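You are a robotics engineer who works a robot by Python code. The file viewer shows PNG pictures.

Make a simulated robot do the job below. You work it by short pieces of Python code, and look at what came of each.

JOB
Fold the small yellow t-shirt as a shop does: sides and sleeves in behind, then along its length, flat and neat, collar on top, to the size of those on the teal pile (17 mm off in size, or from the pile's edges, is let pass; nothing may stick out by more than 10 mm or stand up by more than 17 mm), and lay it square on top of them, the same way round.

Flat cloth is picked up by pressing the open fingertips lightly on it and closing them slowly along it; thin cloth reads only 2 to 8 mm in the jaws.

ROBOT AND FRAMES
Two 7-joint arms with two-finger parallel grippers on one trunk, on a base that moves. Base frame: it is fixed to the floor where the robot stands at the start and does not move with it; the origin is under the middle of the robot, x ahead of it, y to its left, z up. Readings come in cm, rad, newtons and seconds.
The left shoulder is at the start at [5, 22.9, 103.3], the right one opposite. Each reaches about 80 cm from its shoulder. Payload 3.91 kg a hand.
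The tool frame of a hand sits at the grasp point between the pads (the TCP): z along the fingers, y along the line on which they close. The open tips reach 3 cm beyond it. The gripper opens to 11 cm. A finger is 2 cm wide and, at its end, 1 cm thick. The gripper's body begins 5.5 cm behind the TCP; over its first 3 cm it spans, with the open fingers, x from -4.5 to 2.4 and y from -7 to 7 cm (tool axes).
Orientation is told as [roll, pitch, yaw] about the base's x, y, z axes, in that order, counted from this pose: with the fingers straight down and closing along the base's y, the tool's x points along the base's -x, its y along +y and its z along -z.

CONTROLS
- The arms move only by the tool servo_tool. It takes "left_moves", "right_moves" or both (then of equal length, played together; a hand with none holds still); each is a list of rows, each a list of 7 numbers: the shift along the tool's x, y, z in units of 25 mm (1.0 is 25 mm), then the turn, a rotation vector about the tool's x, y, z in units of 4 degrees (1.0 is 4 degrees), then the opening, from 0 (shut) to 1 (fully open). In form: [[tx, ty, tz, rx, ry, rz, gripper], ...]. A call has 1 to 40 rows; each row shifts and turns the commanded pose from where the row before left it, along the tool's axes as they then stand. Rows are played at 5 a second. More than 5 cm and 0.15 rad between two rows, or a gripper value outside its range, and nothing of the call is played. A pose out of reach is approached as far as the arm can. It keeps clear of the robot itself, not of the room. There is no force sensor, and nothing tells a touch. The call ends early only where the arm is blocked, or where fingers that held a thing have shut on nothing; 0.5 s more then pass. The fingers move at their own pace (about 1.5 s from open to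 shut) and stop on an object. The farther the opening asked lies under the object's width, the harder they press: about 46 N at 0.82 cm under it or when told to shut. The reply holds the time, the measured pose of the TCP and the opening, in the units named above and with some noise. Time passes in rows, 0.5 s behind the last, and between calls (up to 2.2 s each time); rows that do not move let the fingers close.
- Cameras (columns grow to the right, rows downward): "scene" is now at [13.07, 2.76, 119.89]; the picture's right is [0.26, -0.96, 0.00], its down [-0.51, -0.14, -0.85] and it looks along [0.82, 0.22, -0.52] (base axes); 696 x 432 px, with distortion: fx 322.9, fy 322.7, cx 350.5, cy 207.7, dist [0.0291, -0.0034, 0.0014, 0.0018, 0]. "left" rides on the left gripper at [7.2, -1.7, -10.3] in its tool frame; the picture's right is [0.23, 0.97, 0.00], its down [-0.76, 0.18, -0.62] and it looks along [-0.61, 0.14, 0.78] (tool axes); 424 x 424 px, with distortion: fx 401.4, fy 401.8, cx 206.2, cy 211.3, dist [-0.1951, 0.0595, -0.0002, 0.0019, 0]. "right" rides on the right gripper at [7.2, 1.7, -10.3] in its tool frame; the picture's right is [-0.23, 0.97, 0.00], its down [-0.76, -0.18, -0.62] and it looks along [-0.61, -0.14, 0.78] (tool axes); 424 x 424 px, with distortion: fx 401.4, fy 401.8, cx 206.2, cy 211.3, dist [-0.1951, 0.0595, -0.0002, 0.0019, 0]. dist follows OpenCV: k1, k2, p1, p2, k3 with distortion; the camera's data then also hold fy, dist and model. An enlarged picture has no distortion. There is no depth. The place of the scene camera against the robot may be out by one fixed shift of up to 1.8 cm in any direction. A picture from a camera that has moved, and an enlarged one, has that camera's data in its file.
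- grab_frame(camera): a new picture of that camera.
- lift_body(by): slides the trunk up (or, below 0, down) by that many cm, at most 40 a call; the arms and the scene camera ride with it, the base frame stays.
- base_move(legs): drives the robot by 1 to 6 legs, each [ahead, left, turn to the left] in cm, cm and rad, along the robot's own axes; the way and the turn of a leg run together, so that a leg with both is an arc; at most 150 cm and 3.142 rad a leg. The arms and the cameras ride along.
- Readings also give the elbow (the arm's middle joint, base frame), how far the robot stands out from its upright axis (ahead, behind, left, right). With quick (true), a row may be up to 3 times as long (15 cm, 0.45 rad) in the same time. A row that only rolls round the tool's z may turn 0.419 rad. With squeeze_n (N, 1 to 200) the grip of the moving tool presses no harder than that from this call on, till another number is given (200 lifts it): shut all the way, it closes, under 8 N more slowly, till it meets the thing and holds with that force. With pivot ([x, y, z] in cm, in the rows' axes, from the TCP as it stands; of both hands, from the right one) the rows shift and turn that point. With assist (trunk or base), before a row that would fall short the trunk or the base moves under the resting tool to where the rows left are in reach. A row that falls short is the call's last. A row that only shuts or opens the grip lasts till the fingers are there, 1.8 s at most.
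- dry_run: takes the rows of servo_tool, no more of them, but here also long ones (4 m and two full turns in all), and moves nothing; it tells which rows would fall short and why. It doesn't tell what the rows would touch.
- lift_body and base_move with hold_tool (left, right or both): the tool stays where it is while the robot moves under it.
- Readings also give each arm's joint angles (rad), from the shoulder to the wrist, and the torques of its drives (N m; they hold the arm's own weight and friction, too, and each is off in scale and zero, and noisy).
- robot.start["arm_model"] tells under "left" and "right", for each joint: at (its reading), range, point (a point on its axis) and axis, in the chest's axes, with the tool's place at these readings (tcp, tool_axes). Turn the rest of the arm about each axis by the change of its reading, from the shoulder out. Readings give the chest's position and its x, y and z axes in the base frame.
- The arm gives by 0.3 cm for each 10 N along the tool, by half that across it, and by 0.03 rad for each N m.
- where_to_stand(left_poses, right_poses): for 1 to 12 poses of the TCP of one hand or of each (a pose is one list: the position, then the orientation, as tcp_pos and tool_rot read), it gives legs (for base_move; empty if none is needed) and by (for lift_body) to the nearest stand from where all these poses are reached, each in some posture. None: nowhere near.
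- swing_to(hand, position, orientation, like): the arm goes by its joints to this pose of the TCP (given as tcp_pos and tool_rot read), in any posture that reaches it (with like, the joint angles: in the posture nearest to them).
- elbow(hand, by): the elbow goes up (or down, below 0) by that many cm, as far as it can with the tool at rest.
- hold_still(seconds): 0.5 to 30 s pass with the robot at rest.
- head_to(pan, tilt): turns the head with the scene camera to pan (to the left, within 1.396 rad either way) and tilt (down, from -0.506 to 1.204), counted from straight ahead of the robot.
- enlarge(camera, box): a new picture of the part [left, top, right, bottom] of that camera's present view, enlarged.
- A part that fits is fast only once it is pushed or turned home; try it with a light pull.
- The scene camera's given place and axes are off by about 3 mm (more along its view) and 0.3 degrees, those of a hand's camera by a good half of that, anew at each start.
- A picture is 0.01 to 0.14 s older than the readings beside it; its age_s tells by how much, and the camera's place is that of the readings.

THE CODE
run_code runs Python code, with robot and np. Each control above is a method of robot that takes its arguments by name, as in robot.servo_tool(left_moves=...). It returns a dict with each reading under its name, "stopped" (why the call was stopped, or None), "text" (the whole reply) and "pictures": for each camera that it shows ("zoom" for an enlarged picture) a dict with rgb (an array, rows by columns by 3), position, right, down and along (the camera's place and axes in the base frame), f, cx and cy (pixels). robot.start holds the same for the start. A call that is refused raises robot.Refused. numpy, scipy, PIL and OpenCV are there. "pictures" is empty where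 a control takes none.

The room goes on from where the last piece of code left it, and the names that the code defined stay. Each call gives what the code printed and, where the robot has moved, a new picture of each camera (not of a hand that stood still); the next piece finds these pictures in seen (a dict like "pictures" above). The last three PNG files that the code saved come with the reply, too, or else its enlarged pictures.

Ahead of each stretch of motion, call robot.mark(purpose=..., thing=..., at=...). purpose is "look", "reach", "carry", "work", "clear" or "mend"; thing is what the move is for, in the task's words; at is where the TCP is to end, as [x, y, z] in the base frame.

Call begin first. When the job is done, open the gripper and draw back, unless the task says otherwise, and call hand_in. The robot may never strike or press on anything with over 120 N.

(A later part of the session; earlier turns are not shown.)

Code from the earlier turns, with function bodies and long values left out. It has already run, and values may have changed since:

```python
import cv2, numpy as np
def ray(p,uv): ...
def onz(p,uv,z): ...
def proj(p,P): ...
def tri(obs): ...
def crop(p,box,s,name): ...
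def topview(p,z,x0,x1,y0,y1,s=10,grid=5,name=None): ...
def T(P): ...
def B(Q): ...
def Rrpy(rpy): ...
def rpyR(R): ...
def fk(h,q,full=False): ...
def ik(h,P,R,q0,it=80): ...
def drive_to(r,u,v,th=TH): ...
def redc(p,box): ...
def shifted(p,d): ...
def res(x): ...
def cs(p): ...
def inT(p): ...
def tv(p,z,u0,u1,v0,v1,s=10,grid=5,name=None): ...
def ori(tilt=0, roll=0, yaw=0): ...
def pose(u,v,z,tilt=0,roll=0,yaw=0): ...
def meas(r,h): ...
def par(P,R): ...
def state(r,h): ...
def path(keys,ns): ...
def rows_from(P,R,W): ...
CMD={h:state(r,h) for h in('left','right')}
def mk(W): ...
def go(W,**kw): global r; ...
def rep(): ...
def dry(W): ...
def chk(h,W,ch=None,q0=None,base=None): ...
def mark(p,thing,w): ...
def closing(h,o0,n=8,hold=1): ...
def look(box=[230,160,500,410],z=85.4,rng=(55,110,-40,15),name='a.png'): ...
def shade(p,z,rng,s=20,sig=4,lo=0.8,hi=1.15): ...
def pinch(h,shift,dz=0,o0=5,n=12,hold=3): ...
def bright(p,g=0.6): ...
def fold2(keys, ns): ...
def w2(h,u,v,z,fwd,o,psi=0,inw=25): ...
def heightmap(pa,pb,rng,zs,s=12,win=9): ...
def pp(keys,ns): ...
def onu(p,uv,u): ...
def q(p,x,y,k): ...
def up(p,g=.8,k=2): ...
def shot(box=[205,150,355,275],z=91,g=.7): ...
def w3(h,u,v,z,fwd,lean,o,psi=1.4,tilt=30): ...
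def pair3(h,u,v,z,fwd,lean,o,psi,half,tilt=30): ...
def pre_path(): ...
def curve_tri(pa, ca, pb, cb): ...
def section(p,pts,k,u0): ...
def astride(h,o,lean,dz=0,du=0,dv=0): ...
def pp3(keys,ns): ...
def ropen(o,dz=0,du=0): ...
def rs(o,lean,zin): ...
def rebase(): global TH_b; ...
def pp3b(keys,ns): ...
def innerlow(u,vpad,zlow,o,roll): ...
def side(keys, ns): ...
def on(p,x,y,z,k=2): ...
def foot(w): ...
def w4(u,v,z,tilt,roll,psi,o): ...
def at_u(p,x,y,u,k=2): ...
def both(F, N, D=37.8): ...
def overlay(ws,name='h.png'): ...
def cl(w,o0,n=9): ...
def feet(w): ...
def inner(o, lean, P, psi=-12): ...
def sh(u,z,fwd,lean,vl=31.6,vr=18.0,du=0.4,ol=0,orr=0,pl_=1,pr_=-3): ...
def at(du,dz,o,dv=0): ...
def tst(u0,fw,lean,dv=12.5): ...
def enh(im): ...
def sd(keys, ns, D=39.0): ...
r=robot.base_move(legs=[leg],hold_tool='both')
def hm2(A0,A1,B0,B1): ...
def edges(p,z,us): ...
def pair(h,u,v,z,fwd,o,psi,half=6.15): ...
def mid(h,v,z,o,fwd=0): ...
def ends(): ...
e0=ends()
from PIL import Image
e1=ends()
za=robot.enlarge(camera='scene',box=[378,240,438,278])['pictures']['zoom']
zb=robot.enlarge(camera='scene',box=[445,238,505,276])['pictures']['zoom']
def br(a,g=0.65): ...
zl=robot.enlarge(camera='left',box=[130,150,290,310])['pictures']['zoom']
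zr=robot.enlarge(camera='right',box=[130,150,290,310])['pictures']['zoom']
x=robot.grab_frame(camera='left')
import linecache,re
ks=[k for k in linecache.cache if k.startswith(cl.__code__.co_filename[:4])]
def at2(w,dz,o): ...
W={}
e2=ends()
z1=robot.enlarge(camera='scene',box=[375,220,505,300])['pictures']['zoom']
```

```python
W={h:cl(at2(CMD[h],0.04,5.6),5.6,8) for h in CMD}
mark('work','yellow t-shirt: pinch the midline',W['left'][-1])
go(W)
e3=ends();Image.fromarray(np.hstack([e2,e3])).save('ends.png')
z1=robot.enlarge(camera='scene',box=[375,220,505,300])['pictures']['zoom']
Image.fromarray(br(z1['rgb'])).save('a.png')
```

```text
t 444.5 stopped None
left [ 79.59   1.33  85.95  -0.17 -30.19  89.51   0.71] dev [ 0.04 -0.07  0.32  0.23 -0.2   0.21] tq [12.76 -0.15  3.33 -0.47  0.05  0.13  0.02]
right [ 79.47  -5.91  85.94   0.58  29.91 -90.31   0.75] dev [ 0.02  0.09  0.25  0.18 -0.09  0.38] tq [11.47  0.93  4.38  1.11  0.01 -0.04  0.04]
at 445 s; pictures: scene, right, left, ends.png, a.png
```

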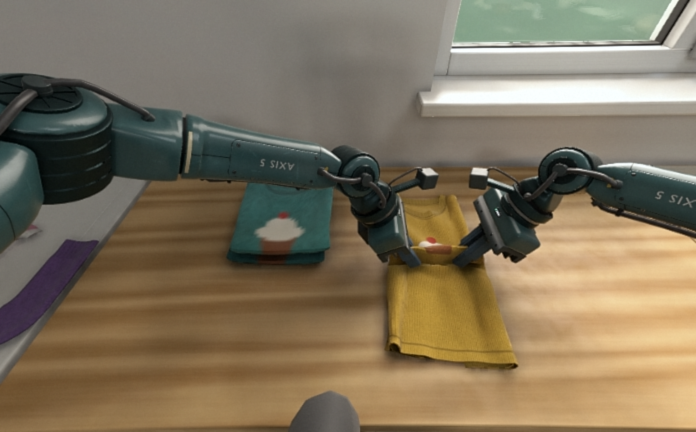

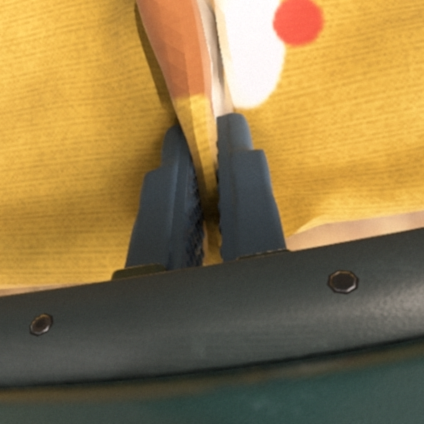

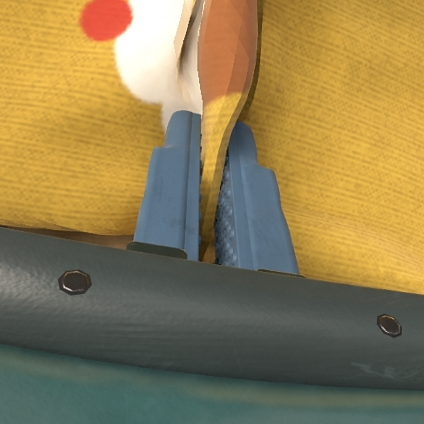

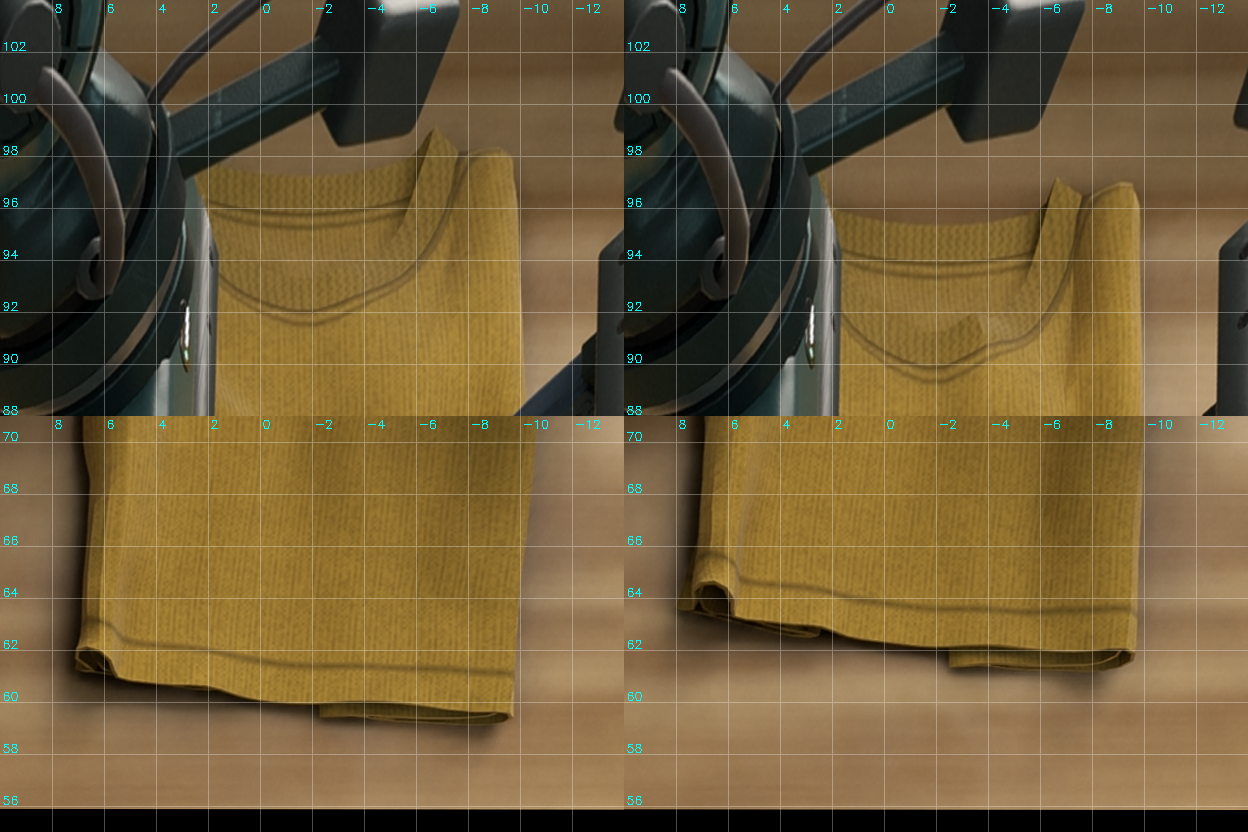

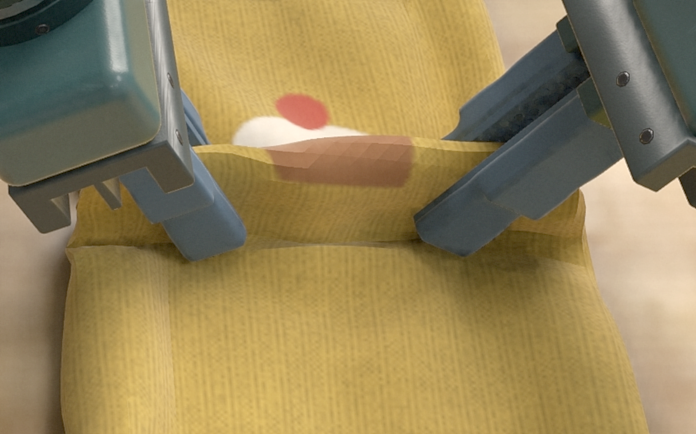

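```python
PC=np.array([79.5,-2.3,85.66,0,0,-0.8,3.7])
print(pair('left',*PC),CMD['left'],pair('right',*PC),CMD['right'])
hf=3.68
keysU=[[80.0,-2.3,88,2,0,-0.8,hf],[82.6,-2.3,95,8,0,-0.8,hf],[86.3,-1.9,102.7,14,0,-0.5,hf],[90.3,1.3,109,20,0,0,hf],[95,9.3,111.3,28,0,0,hf],[100,19.1,111,38,0,0.3,hf],[103.3,24.7,109.0,45,0,0.3,hf]]
A,W=pp(keysU,[3,4,4,4,4,4,5])
t=robot.dry_run(**mk(W))['text'];print(t)
if 'every row' in t:
    mark('carry','yellow t-shirt: onto the teal pile',W['left'][-1])
    go(W);PC=A[-1]
    K2=cs(robot.enlarge(camera='scene',box=[205,45,385,215])['pictures']['zoom'])
    Image.fromarray(bright(K2,.6)).resize((1392,868),Image.BICUBIC).save('a.png')
```

```text
[ 79.55   1.4   85.66  -0.4  -30.    89.31   0.  ] [ 79.55   1.4   85.63  -0.4  -30.    89.31   0.  ] [ 79.45  -6.    85.66   0.4   30.   -90.69   0.  ] [ 79.45  -6.    85.69   0.4   30.   -90.69   0.  ]
every row is in reach
t 450.6 stopped None
left [103.21  28.47 109.01  37.87 -39.17  63.68   0.71] dev [-0.07  0.09  0.01 -0.08 -0.12 -0.05] tq [16.18 -0.86  5.35 -1.15  0.12 -0.8   0.01]
right [103.25  20.96 109.    37.71  39.42 -63.15   0.68] dev [-0.07 -0.06 -0.    0.14  0.01 -0.01] tq [18.49  0.29  4.6   0.6  -0.22 -0.9   0.03]
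at 451 s; pictures: scene, right, left, a.png
```

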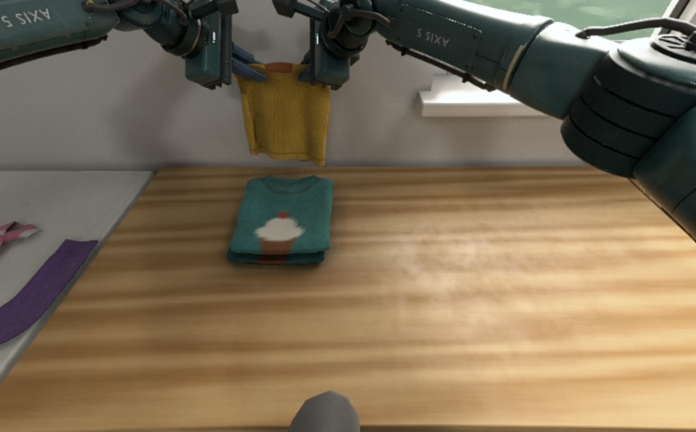

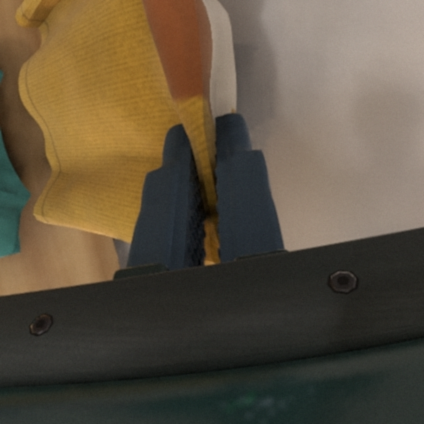

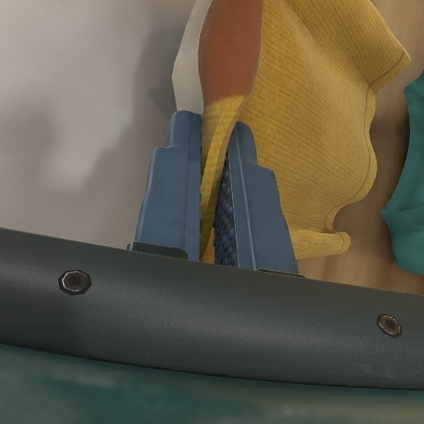

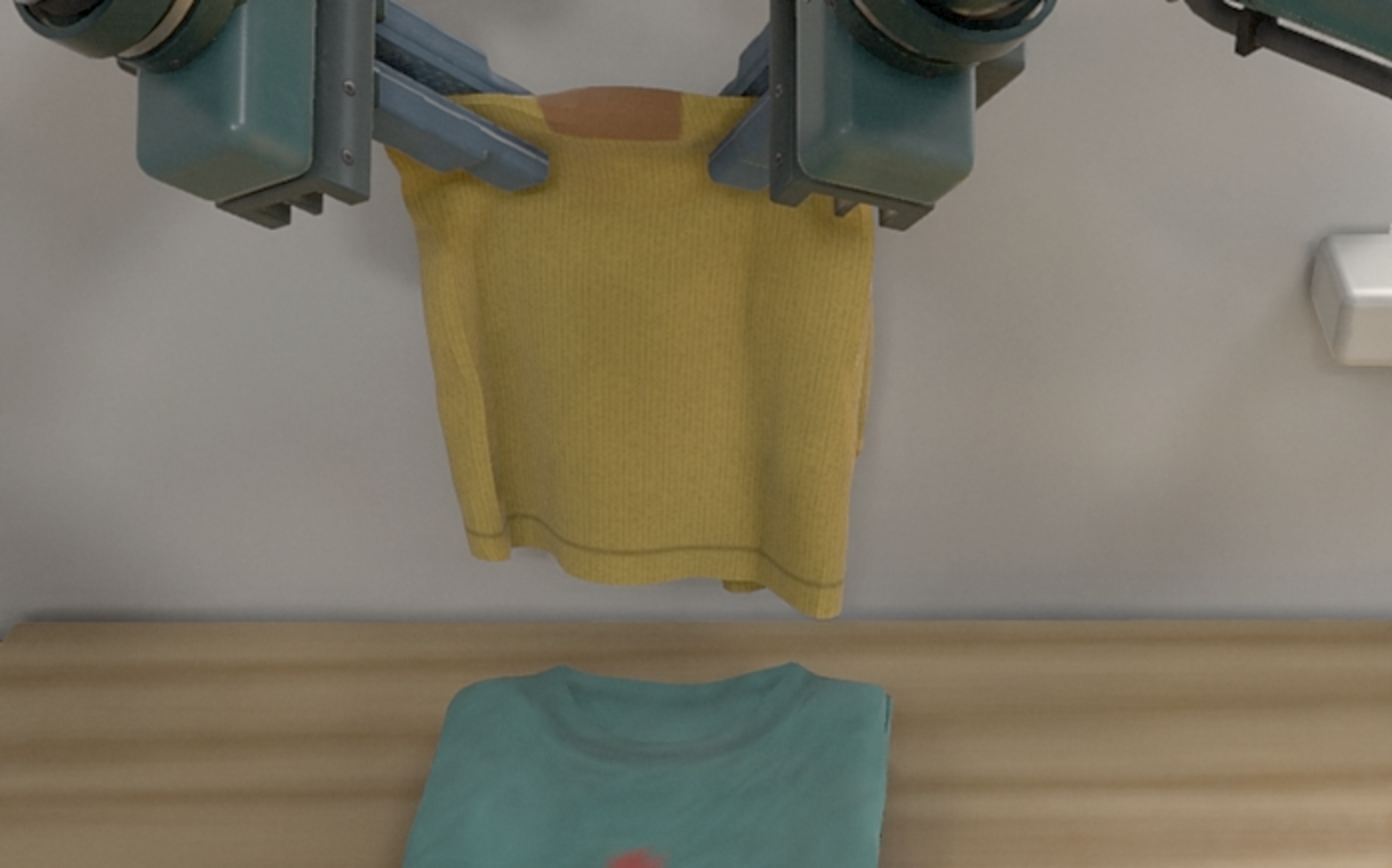

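```python
pr=robot.grab_frame(camera='right')['pictures']['right'];pl=robot.grab_frame(camera='left')['pictures']['left']
Image.fromarray(up(pr,.7,3)[:900,:900]).save('r.png');Image.fromarray(up(pl,.7,3)[:900,372:]).save('l.png')
K3=cs(robot.enlarge(camera='scene',box=[232,110,342,178])['pictures']['zoom'])
Image.fromarray(bright(K3,.7)).resize((1392,868),Image.BICUBIC).save('a.png')
print(K3['rgb'].shape,K2['rgb'].shape)
for a in[(385,150),(420,230),(440,400),(470,550),(873,230),(873,300),(860,450),(842,610),(610,135)]: print(a,[np.round(at_u(K2,*a,u),1).tolist() for u in(101.5,103.5,105.5)])
```

```text
(434, 696, 3) (434, 696, 3)
(385, 150) [[101.5, 33.1, 109.7], [103.5, 33.8, 109.0], [105.5, 34.5, 108.2]]
(420, 230) [[101.5, 32.5, 106.9], [103.5, 33.2, 106.1], [105.5, 33.9, 105.3]]
(440, 400) [[101.5, 33.2, 100.3], [103.5, 33.9, 99.3], [105.5, 34.6, 98.2]]
(470, 550) [[101.5, 33.4, 93.6], [103.5, 34.2, 92.3], [105.5, 34.9, 91.0]]
(873, 230) [[101.5, 16.5, 107.0], [103.5, 16.6, 106.1], [105.5, 16.7, 105.3]]
(873, 300) [[101.5, 16.6, 104.4], [103.5, 16.7, 103.5], [105.5, 16.8, 102.5]]
(860, 450) [[101.5, 17.3, 98.2], [103.5, 17.5, 97.1], [105.5, 17.6, 96.0]]
(842, 610) [[101.5, 18.4, 90.7], [103.5, 18.6, 89.3], [105.5, 18.8, 87.9]]
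(610, 135) [[101.5, 25.3, 110.2], [103.5, 25.7, 109.5], [105.5, 26.2, 108.8]]
at 452 s; pictures: r.png, l.png, a.png
```

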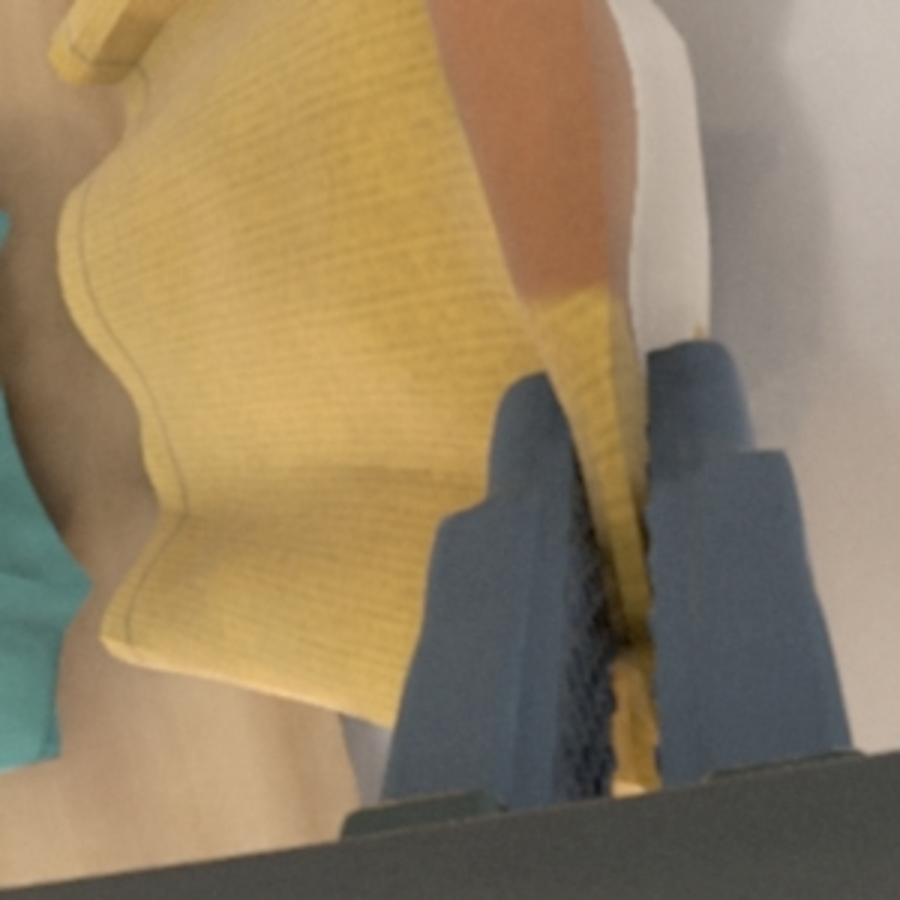

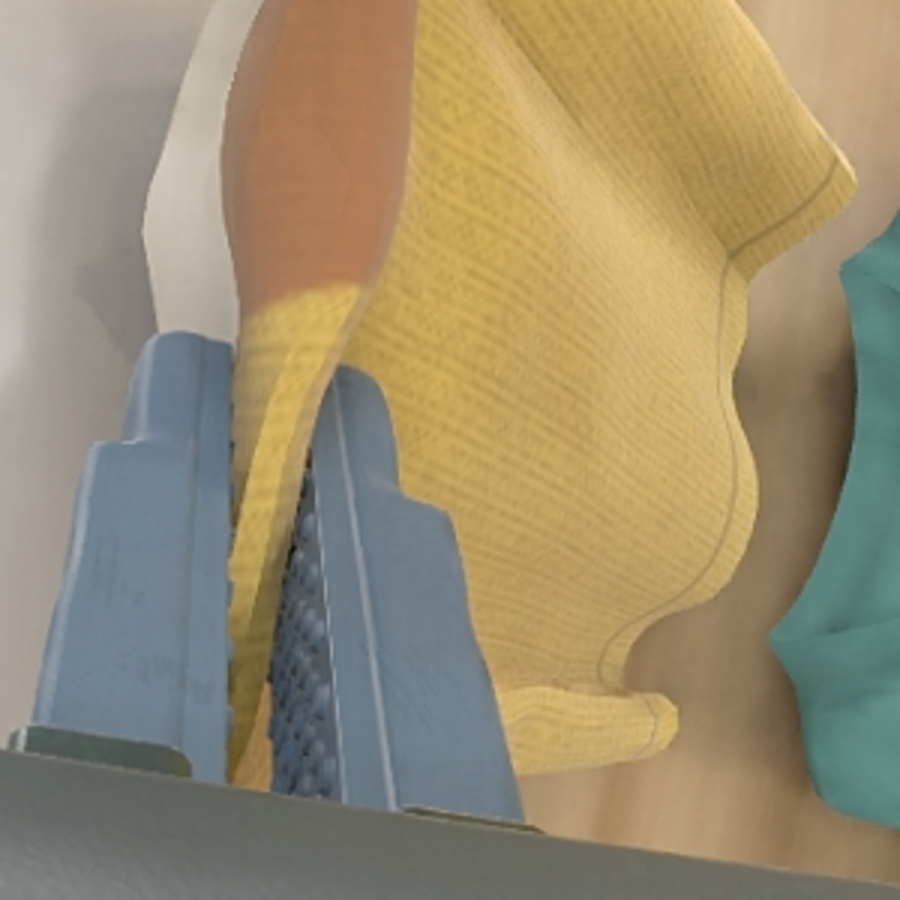

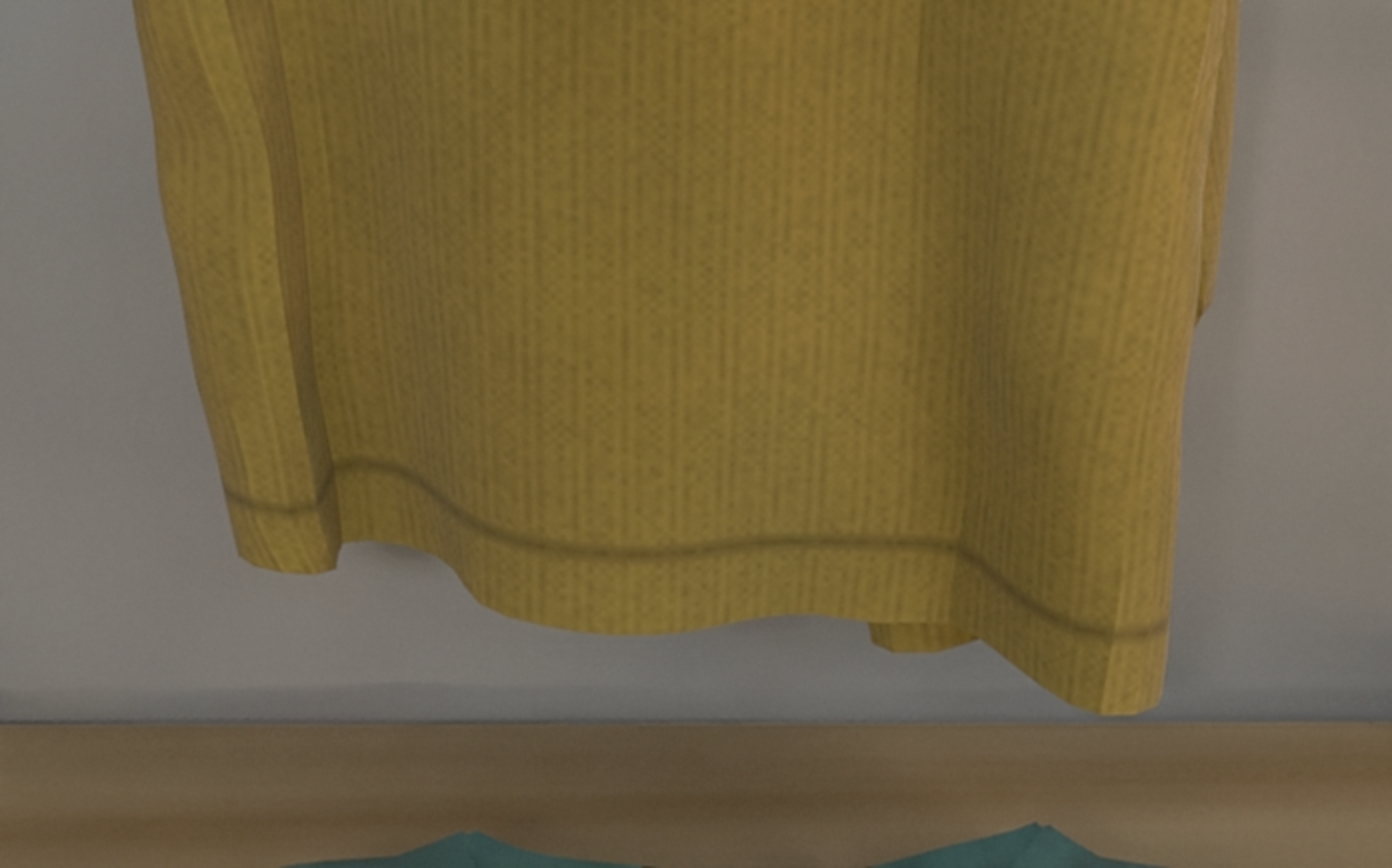

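```python
def TL(x,y): return q(pl,x+372,y,3)
def TR(x,y): return q(pr,x,y,3)
for n,obs in [('L tip',[q(K3,290,570,2),TL(678,722),TR(55,55)]),('L valley',[q(K3,375,540,2),TL(628,665),TR(125,100)]),('mid bulge',[q(K3,620,634,2),TL(756,500),TR(58,235)]),('R valley',[q(K3,975,637,2),TL(748,280),TR(160,510)]),('R tip',[q(K3,1110,714,2),TL(857,180),TR(103,640)])]:
    X,e=tri(obs);print(n,np.round(T(X),1),np.round(e,1))
# hem outline seen by the left hand camera, dropped on a plane
for a in[(600,692),(650,692),(678,720),(660,752),(560,772),(628,690),(628,655),(660,618),(720,590),(756,500),(735,380),(748,285),(857,180)]:
    print(a,np.round(T(onz(pl,TL(*a)[1],92.0)[0]),1))
```

```text
L tip [101.8  32.7  93. ] [3.1 3.  2.8]
L valley [103.4  31.8  92.5] [2.2 2.5 2.5]
mid bulge [101.2  27.7  92.5] [15.9  8.1 14.4]
R valley [103.   21.8  90.9] [3.9 1.6 3.2]
R tip [100.9  19.1  90.8] [3.  2.5 1.4]
(600, 692) [104.1  32.5  92. ]
(650, 692) [102.8  32.1  92. ]
(678, 720) [102.   32.6  92. ]
(660, 752) [102.2  33.5  92. ]
(560, 772) [104.6  34.7  92. ]
(628, 690) [103.4  32.2  92. ]
(628, 655) [103.6  31.4  92. ]
(660, 618) [103.   30.3  92. ]
(720, 590) [101.7  29.3  92. ]
(756, 500) [101.4  27.1  92. ]
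(735, 380) [102.5  24.4  92. ]
(748, 285) [102.7  22.1  92. ]
(857, 180) [100.6  19.3  92. ]
at 452 s; pictures: none, as the robot has not moved
```

```python
keysD=[[103.9,24.5,105.0,45,0,0.3,hf],[100,24.45,103.8,46,0,0.3,hf],[96,24.45,101.0,47,0,0.3,hf],[91.8,24.5,97.2,48,0,0.2,hf],[87.6,24.55,93.6,49,0,0.1,hf],[84.8,24.6,91.6,50,0,0,hf],[83.2,24.6,90.9,50,0,0,hf]]
A,W=pp(keysD,[4,3,3,3,3,3,3])
t=robot.dry_run(**mk(W))['text'];print(t)
for h in W: print(h,feet(W[h][-1]).min(0),feet(W[h][-1]).max(0))
if 'every row' in t:
    mark('carry','yellow t-shirt: onto the teal pile',W['left'][-1])
    go(W);PC=A[-1]
    Z=shot([205,150,355,275],91)
```

```text
every row is in reach
left [82.17 27.41 89.81] [84.23 29.15 91.99]
right [82.17 20.05 89.81] [84.23 21.79 91.99]
t 456.4 stopped None
left [ 83.12  28.27  90.82  41.51 -41.65  59.42   0.71] dev [-0.08 -0.01 -0.08 -0.05  0.28  0.21] tq [ 9.6   1.74  5.75  1.57 -0.37 -0.47  0.06]
right [ 83.2   20.92  90.88  41.57  42.04 -59.01   0.68] dev [ 0.   -0.   -0.02  0.01  0.11  0.2 ] tq [13.18 -1.08  5.84  2.66 -0.74 -0.19  0.05]
at 457 s; pictures: scene, right, left, b.png, a.png
```

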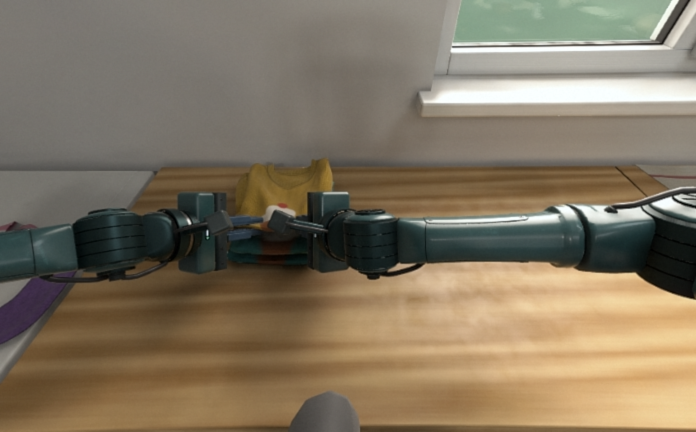

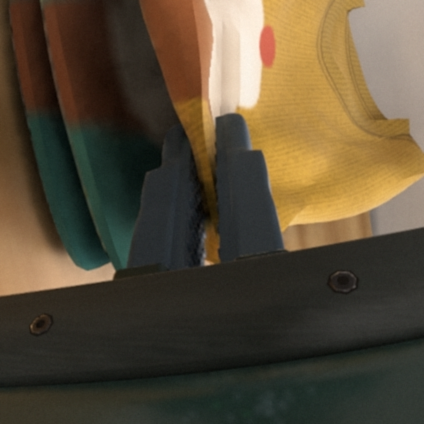

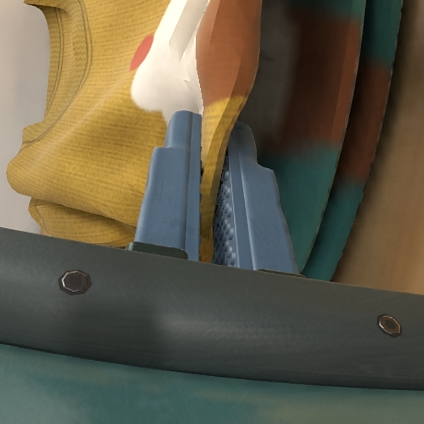

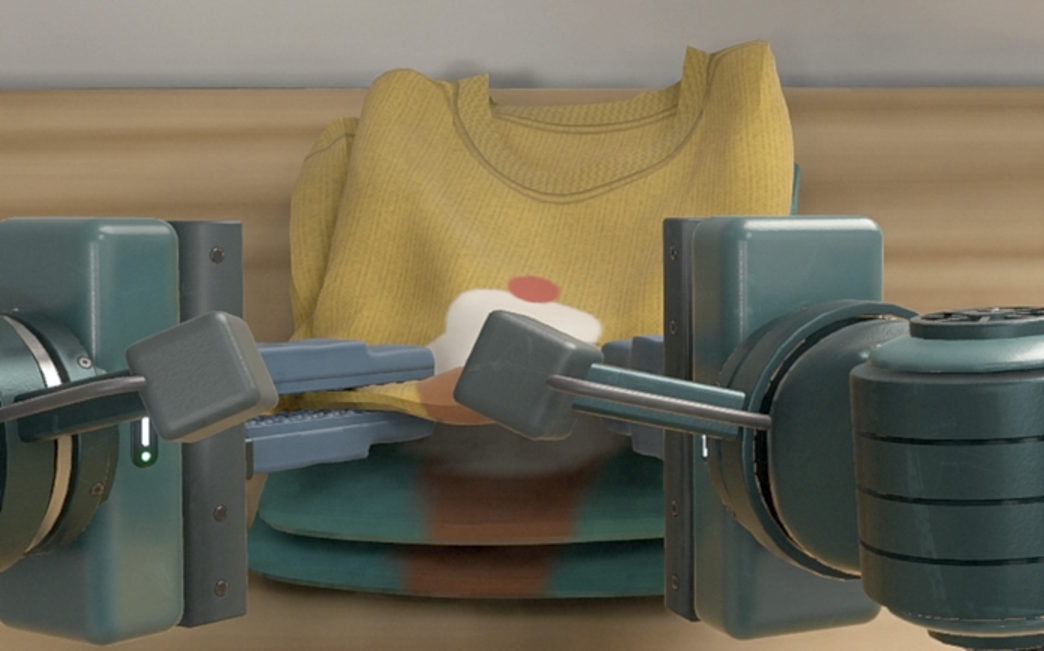

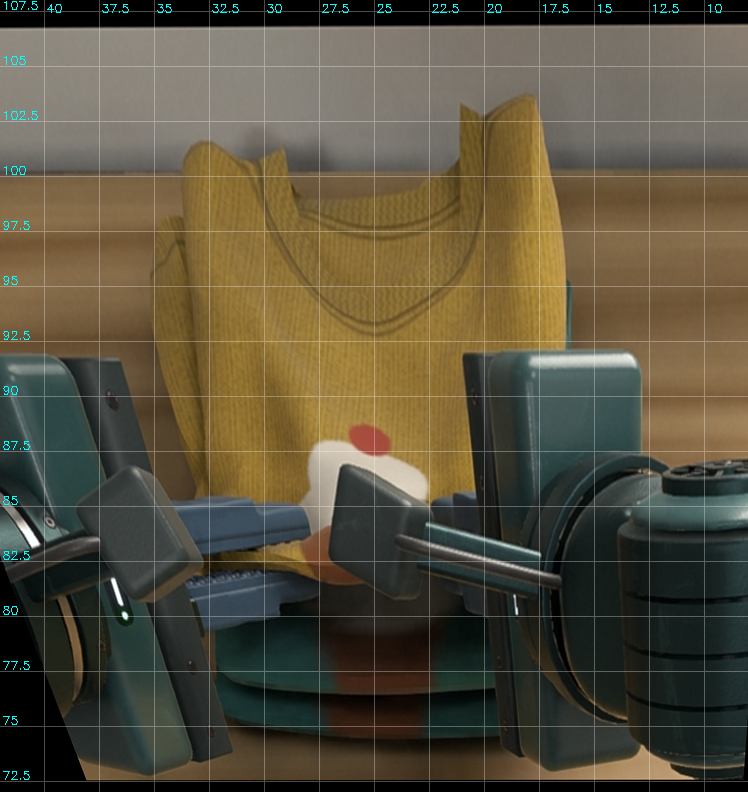

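```python
pr=robot.grab_frame(camera='right')['pictures']['right'];pl=robot.grab_frame(camera='left')['pictures']['left']
Image.fromarray(up(pr,.7,3)[:900,372:]).save('r.png');Image.fromarray(up(pl,.7,3)[:900,:900]).save('l.png')
K3=cs(robot.enlarge(camera='scene',box=[228,150,344,222])['pictures']['zoom'])
Image.fromarray(bright(K3,.7)).resize((1392,868),Image.BICUBIC).save('a.png')
```

```text
at 460 s; pictures: r.png, l.png, a.png
```

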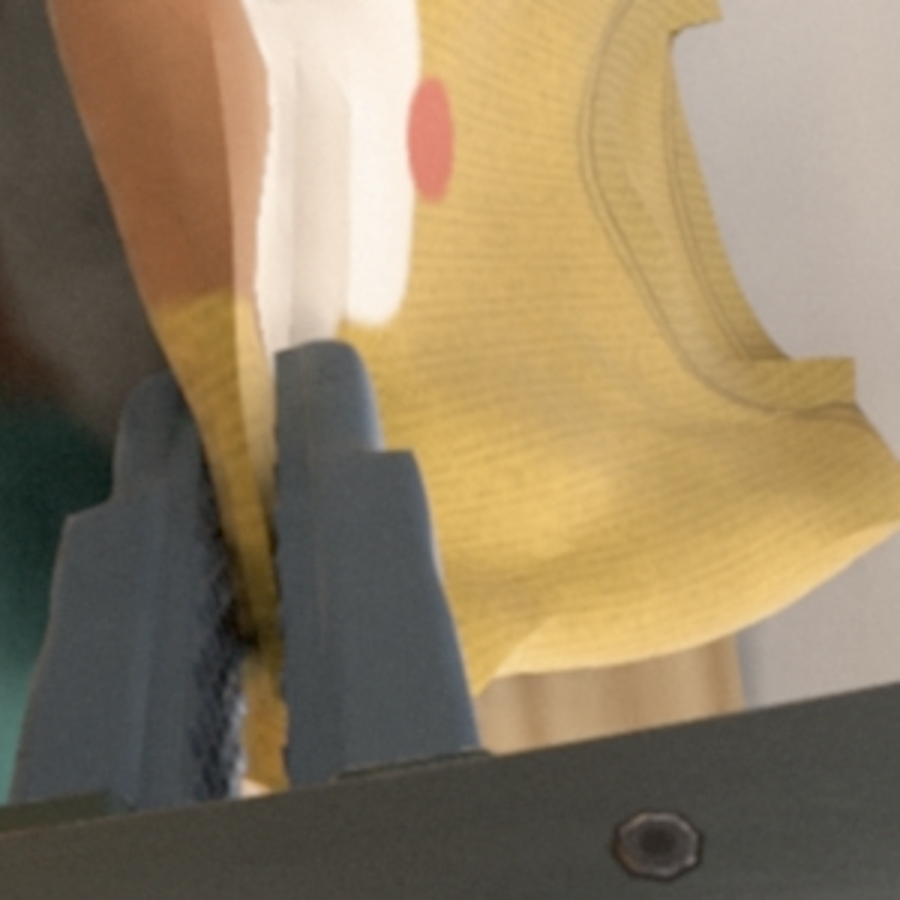

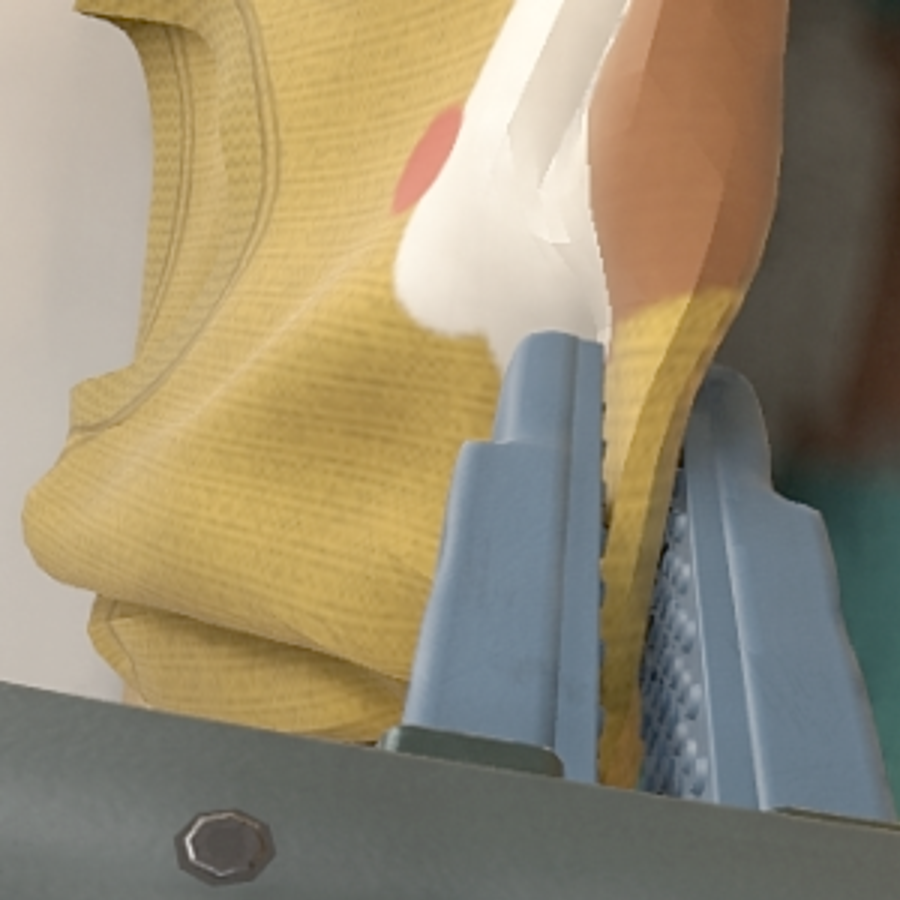

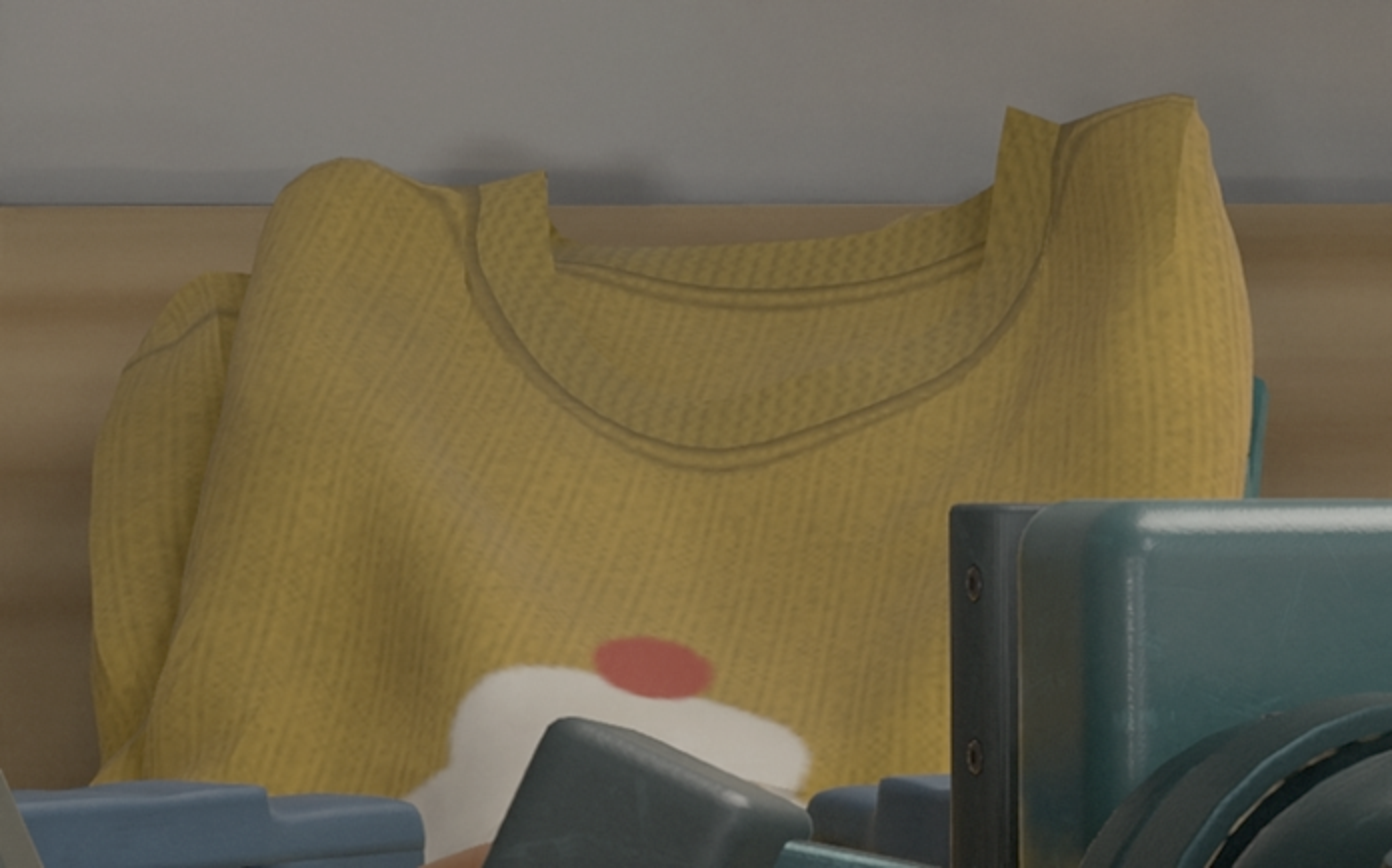

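```python
def TL(x,y): return q(pl,x,y,3)
def TR(x,y): return q(pr,x+372,y,3)
for n,obs in [('R collar tip',[q(K3,1008,106,2),TL(77,12),TR(853,358)]),('L collar tip',[q(K3,546,171,2),TL(73,386),TR(720,20)]),('R collar seam',[q(K3,1058,125,2),TR(855,402)]),('L collar seam',[q(K3,478,187,2),TL(70,430)]),('L shoulder',[q(K3,345,158,2),TL(23,510)]),('R shoulder',[q(K3,1190,97,2),TR(905,480)]),('front neck',[q(K3,710,460,2),TL(270,170),TR(585,140)]),('cherry',[q(K3,653,667,2),TL(428,158),TR(430,140)]),('hem L top',[q(K3,205,274,2),TL(88,628)]),('hem L seam',[q(K3,222,312,2),TL(107,618)]),('hem L seam out',[q(K3,123,372,2),TL(143,700)])]:
    X,e=tri(obs);print(n,np.round(T(X),1),np.round(e,1))
for a in [(92,520),(95,700),(1252,350),(1266,380)]: print(a,[np.round(on(K3,*a,z),1).tolist() for z in(88.5,90,91.5)])
```

```text
R collar tip [101.2  20.7  92.4] [3.  0.4 1.5]
L collar tip [101.9  29.2  90.5] [2.9 0.7 1. ]
R collar seam [100.2  19.7  92.6] [3.1 1.6]
L collar seam [100.8  30.2  90.9] [1.8 0.8]
L shoulder [100.   32.1  92.1] [2.8 1.4]
R shoulder [100.2  17.6  93.4] [4.7 2.4]
front neck [91.8 24.8 91.7] [7.2 2.6 4.3]
cherry [87.2 24.8 91.7] [4.3 0.9 2.5]
hem L top [98.3 34.4 90.8] [2.7 1.3]
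hem L seam [97.1 33.9 90.9] [1.3 0.6]
hem L seam out [96.4 35.6 90.1] [2. 1.]
(92, 520) [[94.5, 36.0, 88.5], [92.7, 35.2, 90.0], [90.9, 34.4, 91.5]]
(95, 700) [[90.0, 34.8, 88.5], [88.3, 34.0, 90.0], [86.7, 33.3, 91.5]]
(1252, 350) [[99.3, 16.5, 88.5], [97.3, 16.4, 90.0], [95.4, 16.3, 91.5]]
(1266, 380) [[98.4, 16.2, 88.5], [96.5, 16.1, 90.0], [94.6, 16.0, 91.5]]
at 460 s; pictures: none, as the robot has not moved
```

```python
def test(keys,ns):
    A,W=pp(keys,ns);t=robot.dry_run(**mk(W))['text'];print(t[:600]);return A,W,t
for fw in (30,22,15):
    print('fwd',fw)
    kU=[[86,24.5,95,46,0,-1,hf],[91,24.1,101.5,38,0,-2.5,hf],[97,23.7,106.8,(38+fw)/2,0,-3.5,hf],[102.4,23.3,108.8,fw,0,-4,hf],[102.8,23.3,104.6,fw,0,-4,hf]]
    test(kU,[3,3,3,4,3])
for fw in (58,66,72):
    print('end fwd',fw)
    test([[83,24.7,91.2,fw,0,-4,hf]],[5])
print(r['text'])
```

```text
fwd 30
every row is in reach
fwd 22
right hand would fall short: row 13 (row 13: the arm is stretched; short by 0.5 cm and 0.0 rad; no clear posture reaches the last pose from here; it does with the base 10.0 cm ahead and 0.0 to the left; it does with the tool turned by [0.436, -0.297, -0.035] rad about the base axes; with assist the robot looks for a place from which the rows are in reach)
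fwd 15
left hand would fall short: row 12, 13 (row 12: the arm is stretched; short by 0.3 cm and 0.017 rad; no clear posture reaches the last pose from here; it does with the base 10.0 cm ahead and 0.0 to the left; it does with the tool turned by [-0.035, -0.454, 0.262] rad about the base axes; with assist the robot looks for a place from which the rows are in reach)
right hand would fall short: row 12, 13 (row 12: the arm is stretched; short by 1.2 cm and 0.035 rad; no clear posture reaches the last pose from here; it does with the base 10.0 cm ahead and 0.0 to the left; it does with the tool turned
end fwd 58
every row is in reach
end fwd 66
right hand would fall short: row 2, 3, 4 (row 2: joint 5 at its end (1 is at the shoulder); short by 0.3 cm and 0.07 rad; another posture of the arm reaches the last pose; with assist the robot looks for a place from which the rows are in reach)
end fwd 72
right hand would fall short: row 2, 3, 4 (row 2: joint 5 at its end (1 is at the shoulder); short by 0.3 cm and 0.105 rad; another posture of the arm reaches the last pose; with assist the robot looks for a place from which the rows are in reach)
clock: 456.4
left_tcp_pos: [76.39, 40.41, 92.5]
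left_tool_rot: [-0.939, 0.326, 1.292]
left_opening: 0.71
left_joint angles: [1.278, 1.093, -1.717, 2.049, -2.66, 0.45, -0.239]
left_joint torques: [9.6, 1.74, 5.75, 1.57, -0.37, -0.47, 0.06]
left_elbow: [43.11, 69.02, 112.41]
right_tcp_pos: [77.86, 30.17, 92.55]
right_tool_rot: [0.944, 0.326, -1.017]
right_opening: 0.68
right_joint angles: [1.251, 0.377, -1.681, 1.829, -2.836, 0.895, 0.066]
right_joint torques: [13.18, -1.08, 5.84, 2.66, -0.74, -0.19, 0.05]
right_elbow: [66.31, -10.7, 107.92]
left joints allow a turn about the tool's z of: [2.967, -4.712]
right joints allow a turn about the tool's z of: [3.491, -3.491]
trunk travel left (down, up): [-39.3, 11.0]
robot x, y, heading: [29.63, 17.3, 0.129]
stands out: [53.0, 30.0, 56.0, 38.0]
chest position: [29.39, 17.26, 117.38]
chest axes: [[0.9916, 0.129, 0.0], [-0.129, 0.9916, -0.0001], [0.0, 0.0001, 1.0]]
head pan, tilt: [0.002, 0.74]
at 461 s; pictures: scene
```

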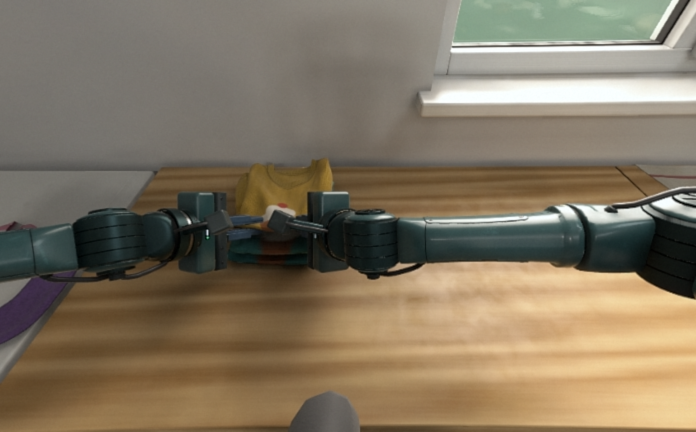

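```python
PS=-2.7
ok=False
for fw in (22,24,26,28):
    kU=[[85.6,24.5,94.6,46,0,-0.8,hf],[90.5,24.2,101.2,38,0,-1.8,hf],[96.5,23.8,106.8,30,0,-2.4,hf],[100.5,23.6,108.5,fw+2,0,PS,hf],[102.5,23.5,108.2,fw,0,PS,hf]]
    A,W=pp(kU,[4,4,4,3,3]);t=robot.dry_run(**mk(W))['text'];print(fw,t[:150])
    if 'every row' in t: ok=True;break
if ok:
    mark('mend','yellow t-shirt: lay it again, flatter and square',W['left'][-1])
    go(W);PC=A[-1]
    K2=cs(robot.enlarge(camera='scene',box=[205,45,385,215])['pictures']['zoom'])
    Image.fromarray(bright(K2,.6)).resize((1392,868),Image.BICUBIC).save('a.png')
```

```text
22 right hand would fall short: row 17, 18 (row 17: the arm is stretched; short by 0.4 cm and 0.0 rad; no clear posture reaches the last pose from here; 
24 every row is in reach
t 465.3 stopped None
left [102.61  27.16 108.18  19.05 -33.26  75.13   0.71] dev [-0.07 -0.02 -0.02 -0.12 -0.14  0.09] tq [18.01 -0.09  3.09 -0.33  0.42 -0.4   0.1 ]
right [102.19  19.75 108.23  22.35  31.53 -79.94   0.68] dev [-0.13 -0.08  0.03  0.3   0.13 -0.03] tq [18.3   0.74  0.4   3.58  0.25 -0.51  0.15]
at 465 s; pictures: scene, right, left, a.png
```

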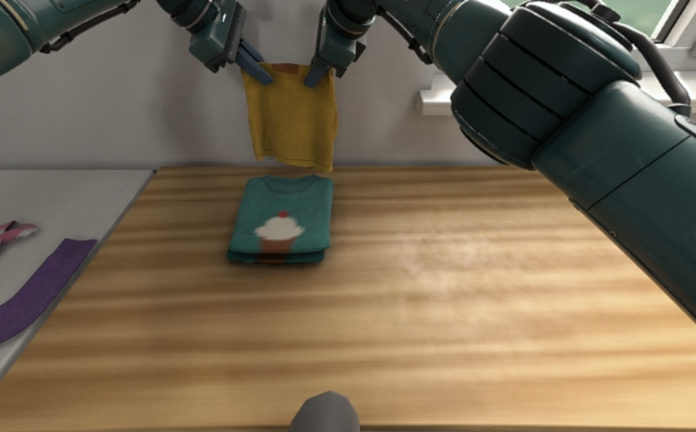

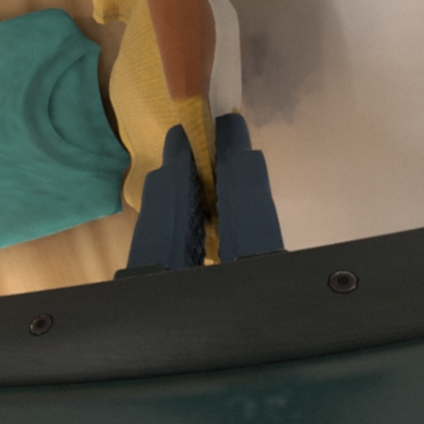

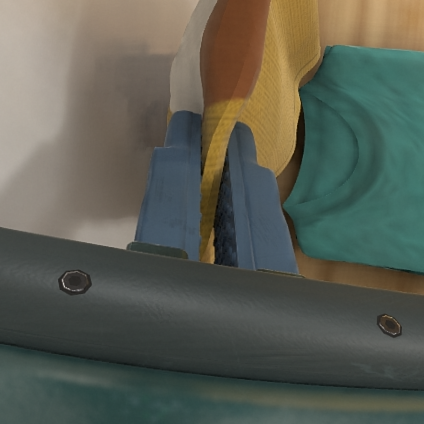

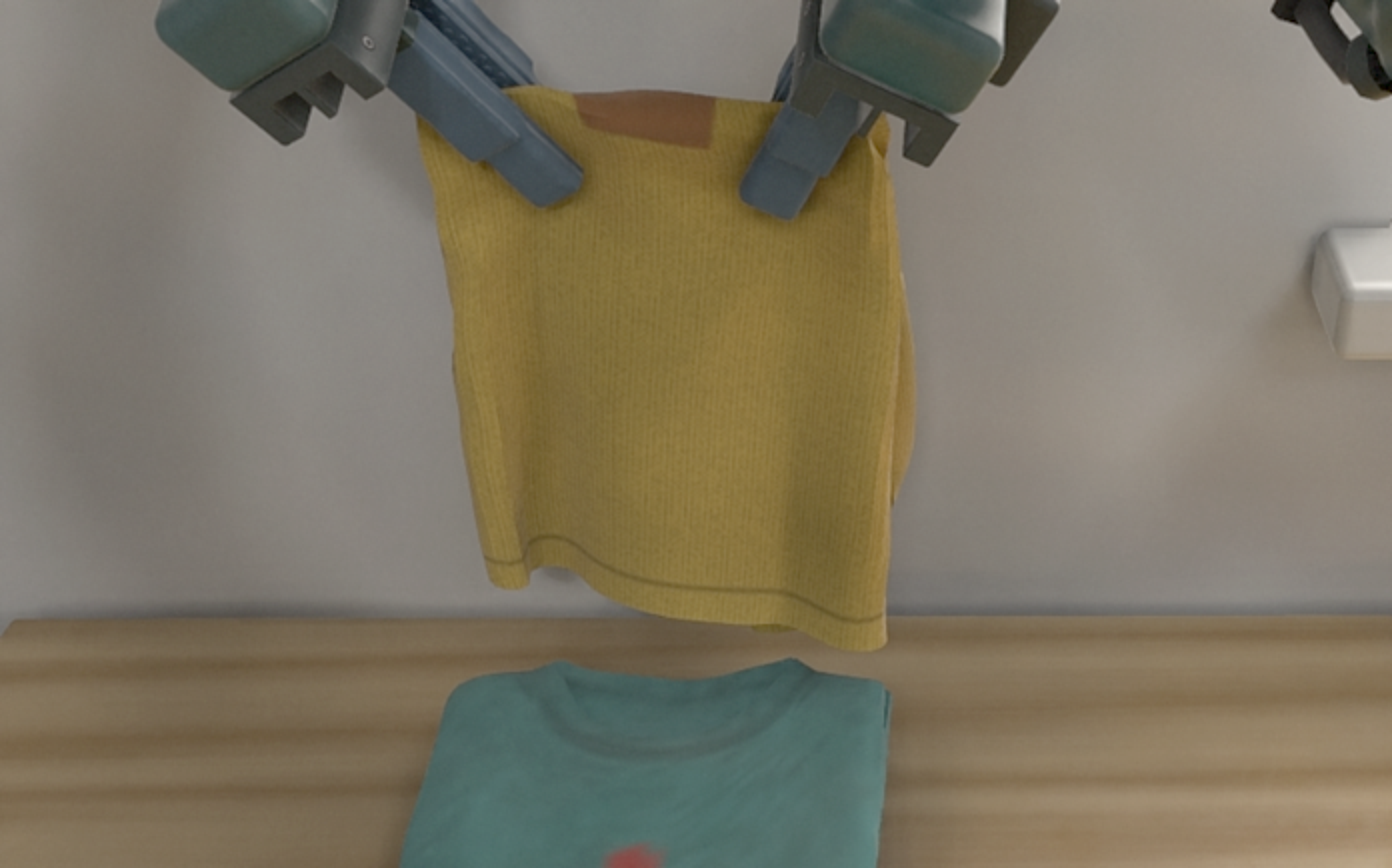

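```python
pr=robot.grab_frame(camera='right')['pictures']['right'];pl=robot.grab_frame(camera='left')['pictures']['left']
Image.fromarray(np.hstack([up(pr,.7,3)[:800,100:700],up(pl,.7,3)[:800,572:1172]])).save('r.png')
K3=cs(robot.enlarge(camera='scene',box=[236,112,346,180])['pictures']['zoom'])
Image.fromarray(bright(K3,.7)).resize((1392,868),Image.BICUBIC).save('a.png')
for a in[(418,125),(440,230),(455,360),(487,575),(888,130),(900,270),(915,400),(895,500),(890,520),(885,640),(645,120)]: print(a,[np.round(at_u(K2,*a,u),1).tolist() for u in(101,103,105)])
```

```text
(418, 125) [[101.0, 31.6, 110.5], [103.0, 32.3, 109.8], [105.0, 32.9, 109.1]]
(440, 230) [[101.0, 31.6, 106.9], [103.0, 32.3, 106.1], [105.0, 32.9, 105.2]]
(455, 360) [[101.0, 32.1, 102.0], [103.0, 32.8, 101.0], [105.0, 33.5, 100.0]]
(487, 575) [[101.0, 32.8, 92.5], [103.0, 33.5, 91.2], [105.0, 34.2, 89.8]]
(888, 130) [[101.0, 15.8, 110.4], [103.0, 15.9, 109.7], [105.0, 16.0, 109.0]]
(900, 270) [[101.0, 15.5, 105.5], [103.0, 15.6, 104.6], [105.0, 15.7, 103.7]]
(915, 400) [[101.0, 15.1, 100.4], [103.0, 15.2, 99.4], [105.0, 15.3, 98.3]]
(895, 500) [[101.0, 16.0, 96.1], [103.0, 16.1, 94.9], [105.0, 16.2, 93.7]]
(890, 520) [[101.0, 16.2, 95.2], [103.0, 16.3, 93.9], [105.0, 16.4, 92.7]]
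(885, 640) [[101.0, 16.6, 89.3], [103.0, 16.7, 87.8], [105.0, 16.9, 86.4]]
(645, 120) [[101.0, 23.9, 110.7], [103.0, 24.3, 110.0], [105.0, 24.7, 109.3]]
at 467 s; pictures: r.png, a.png
```

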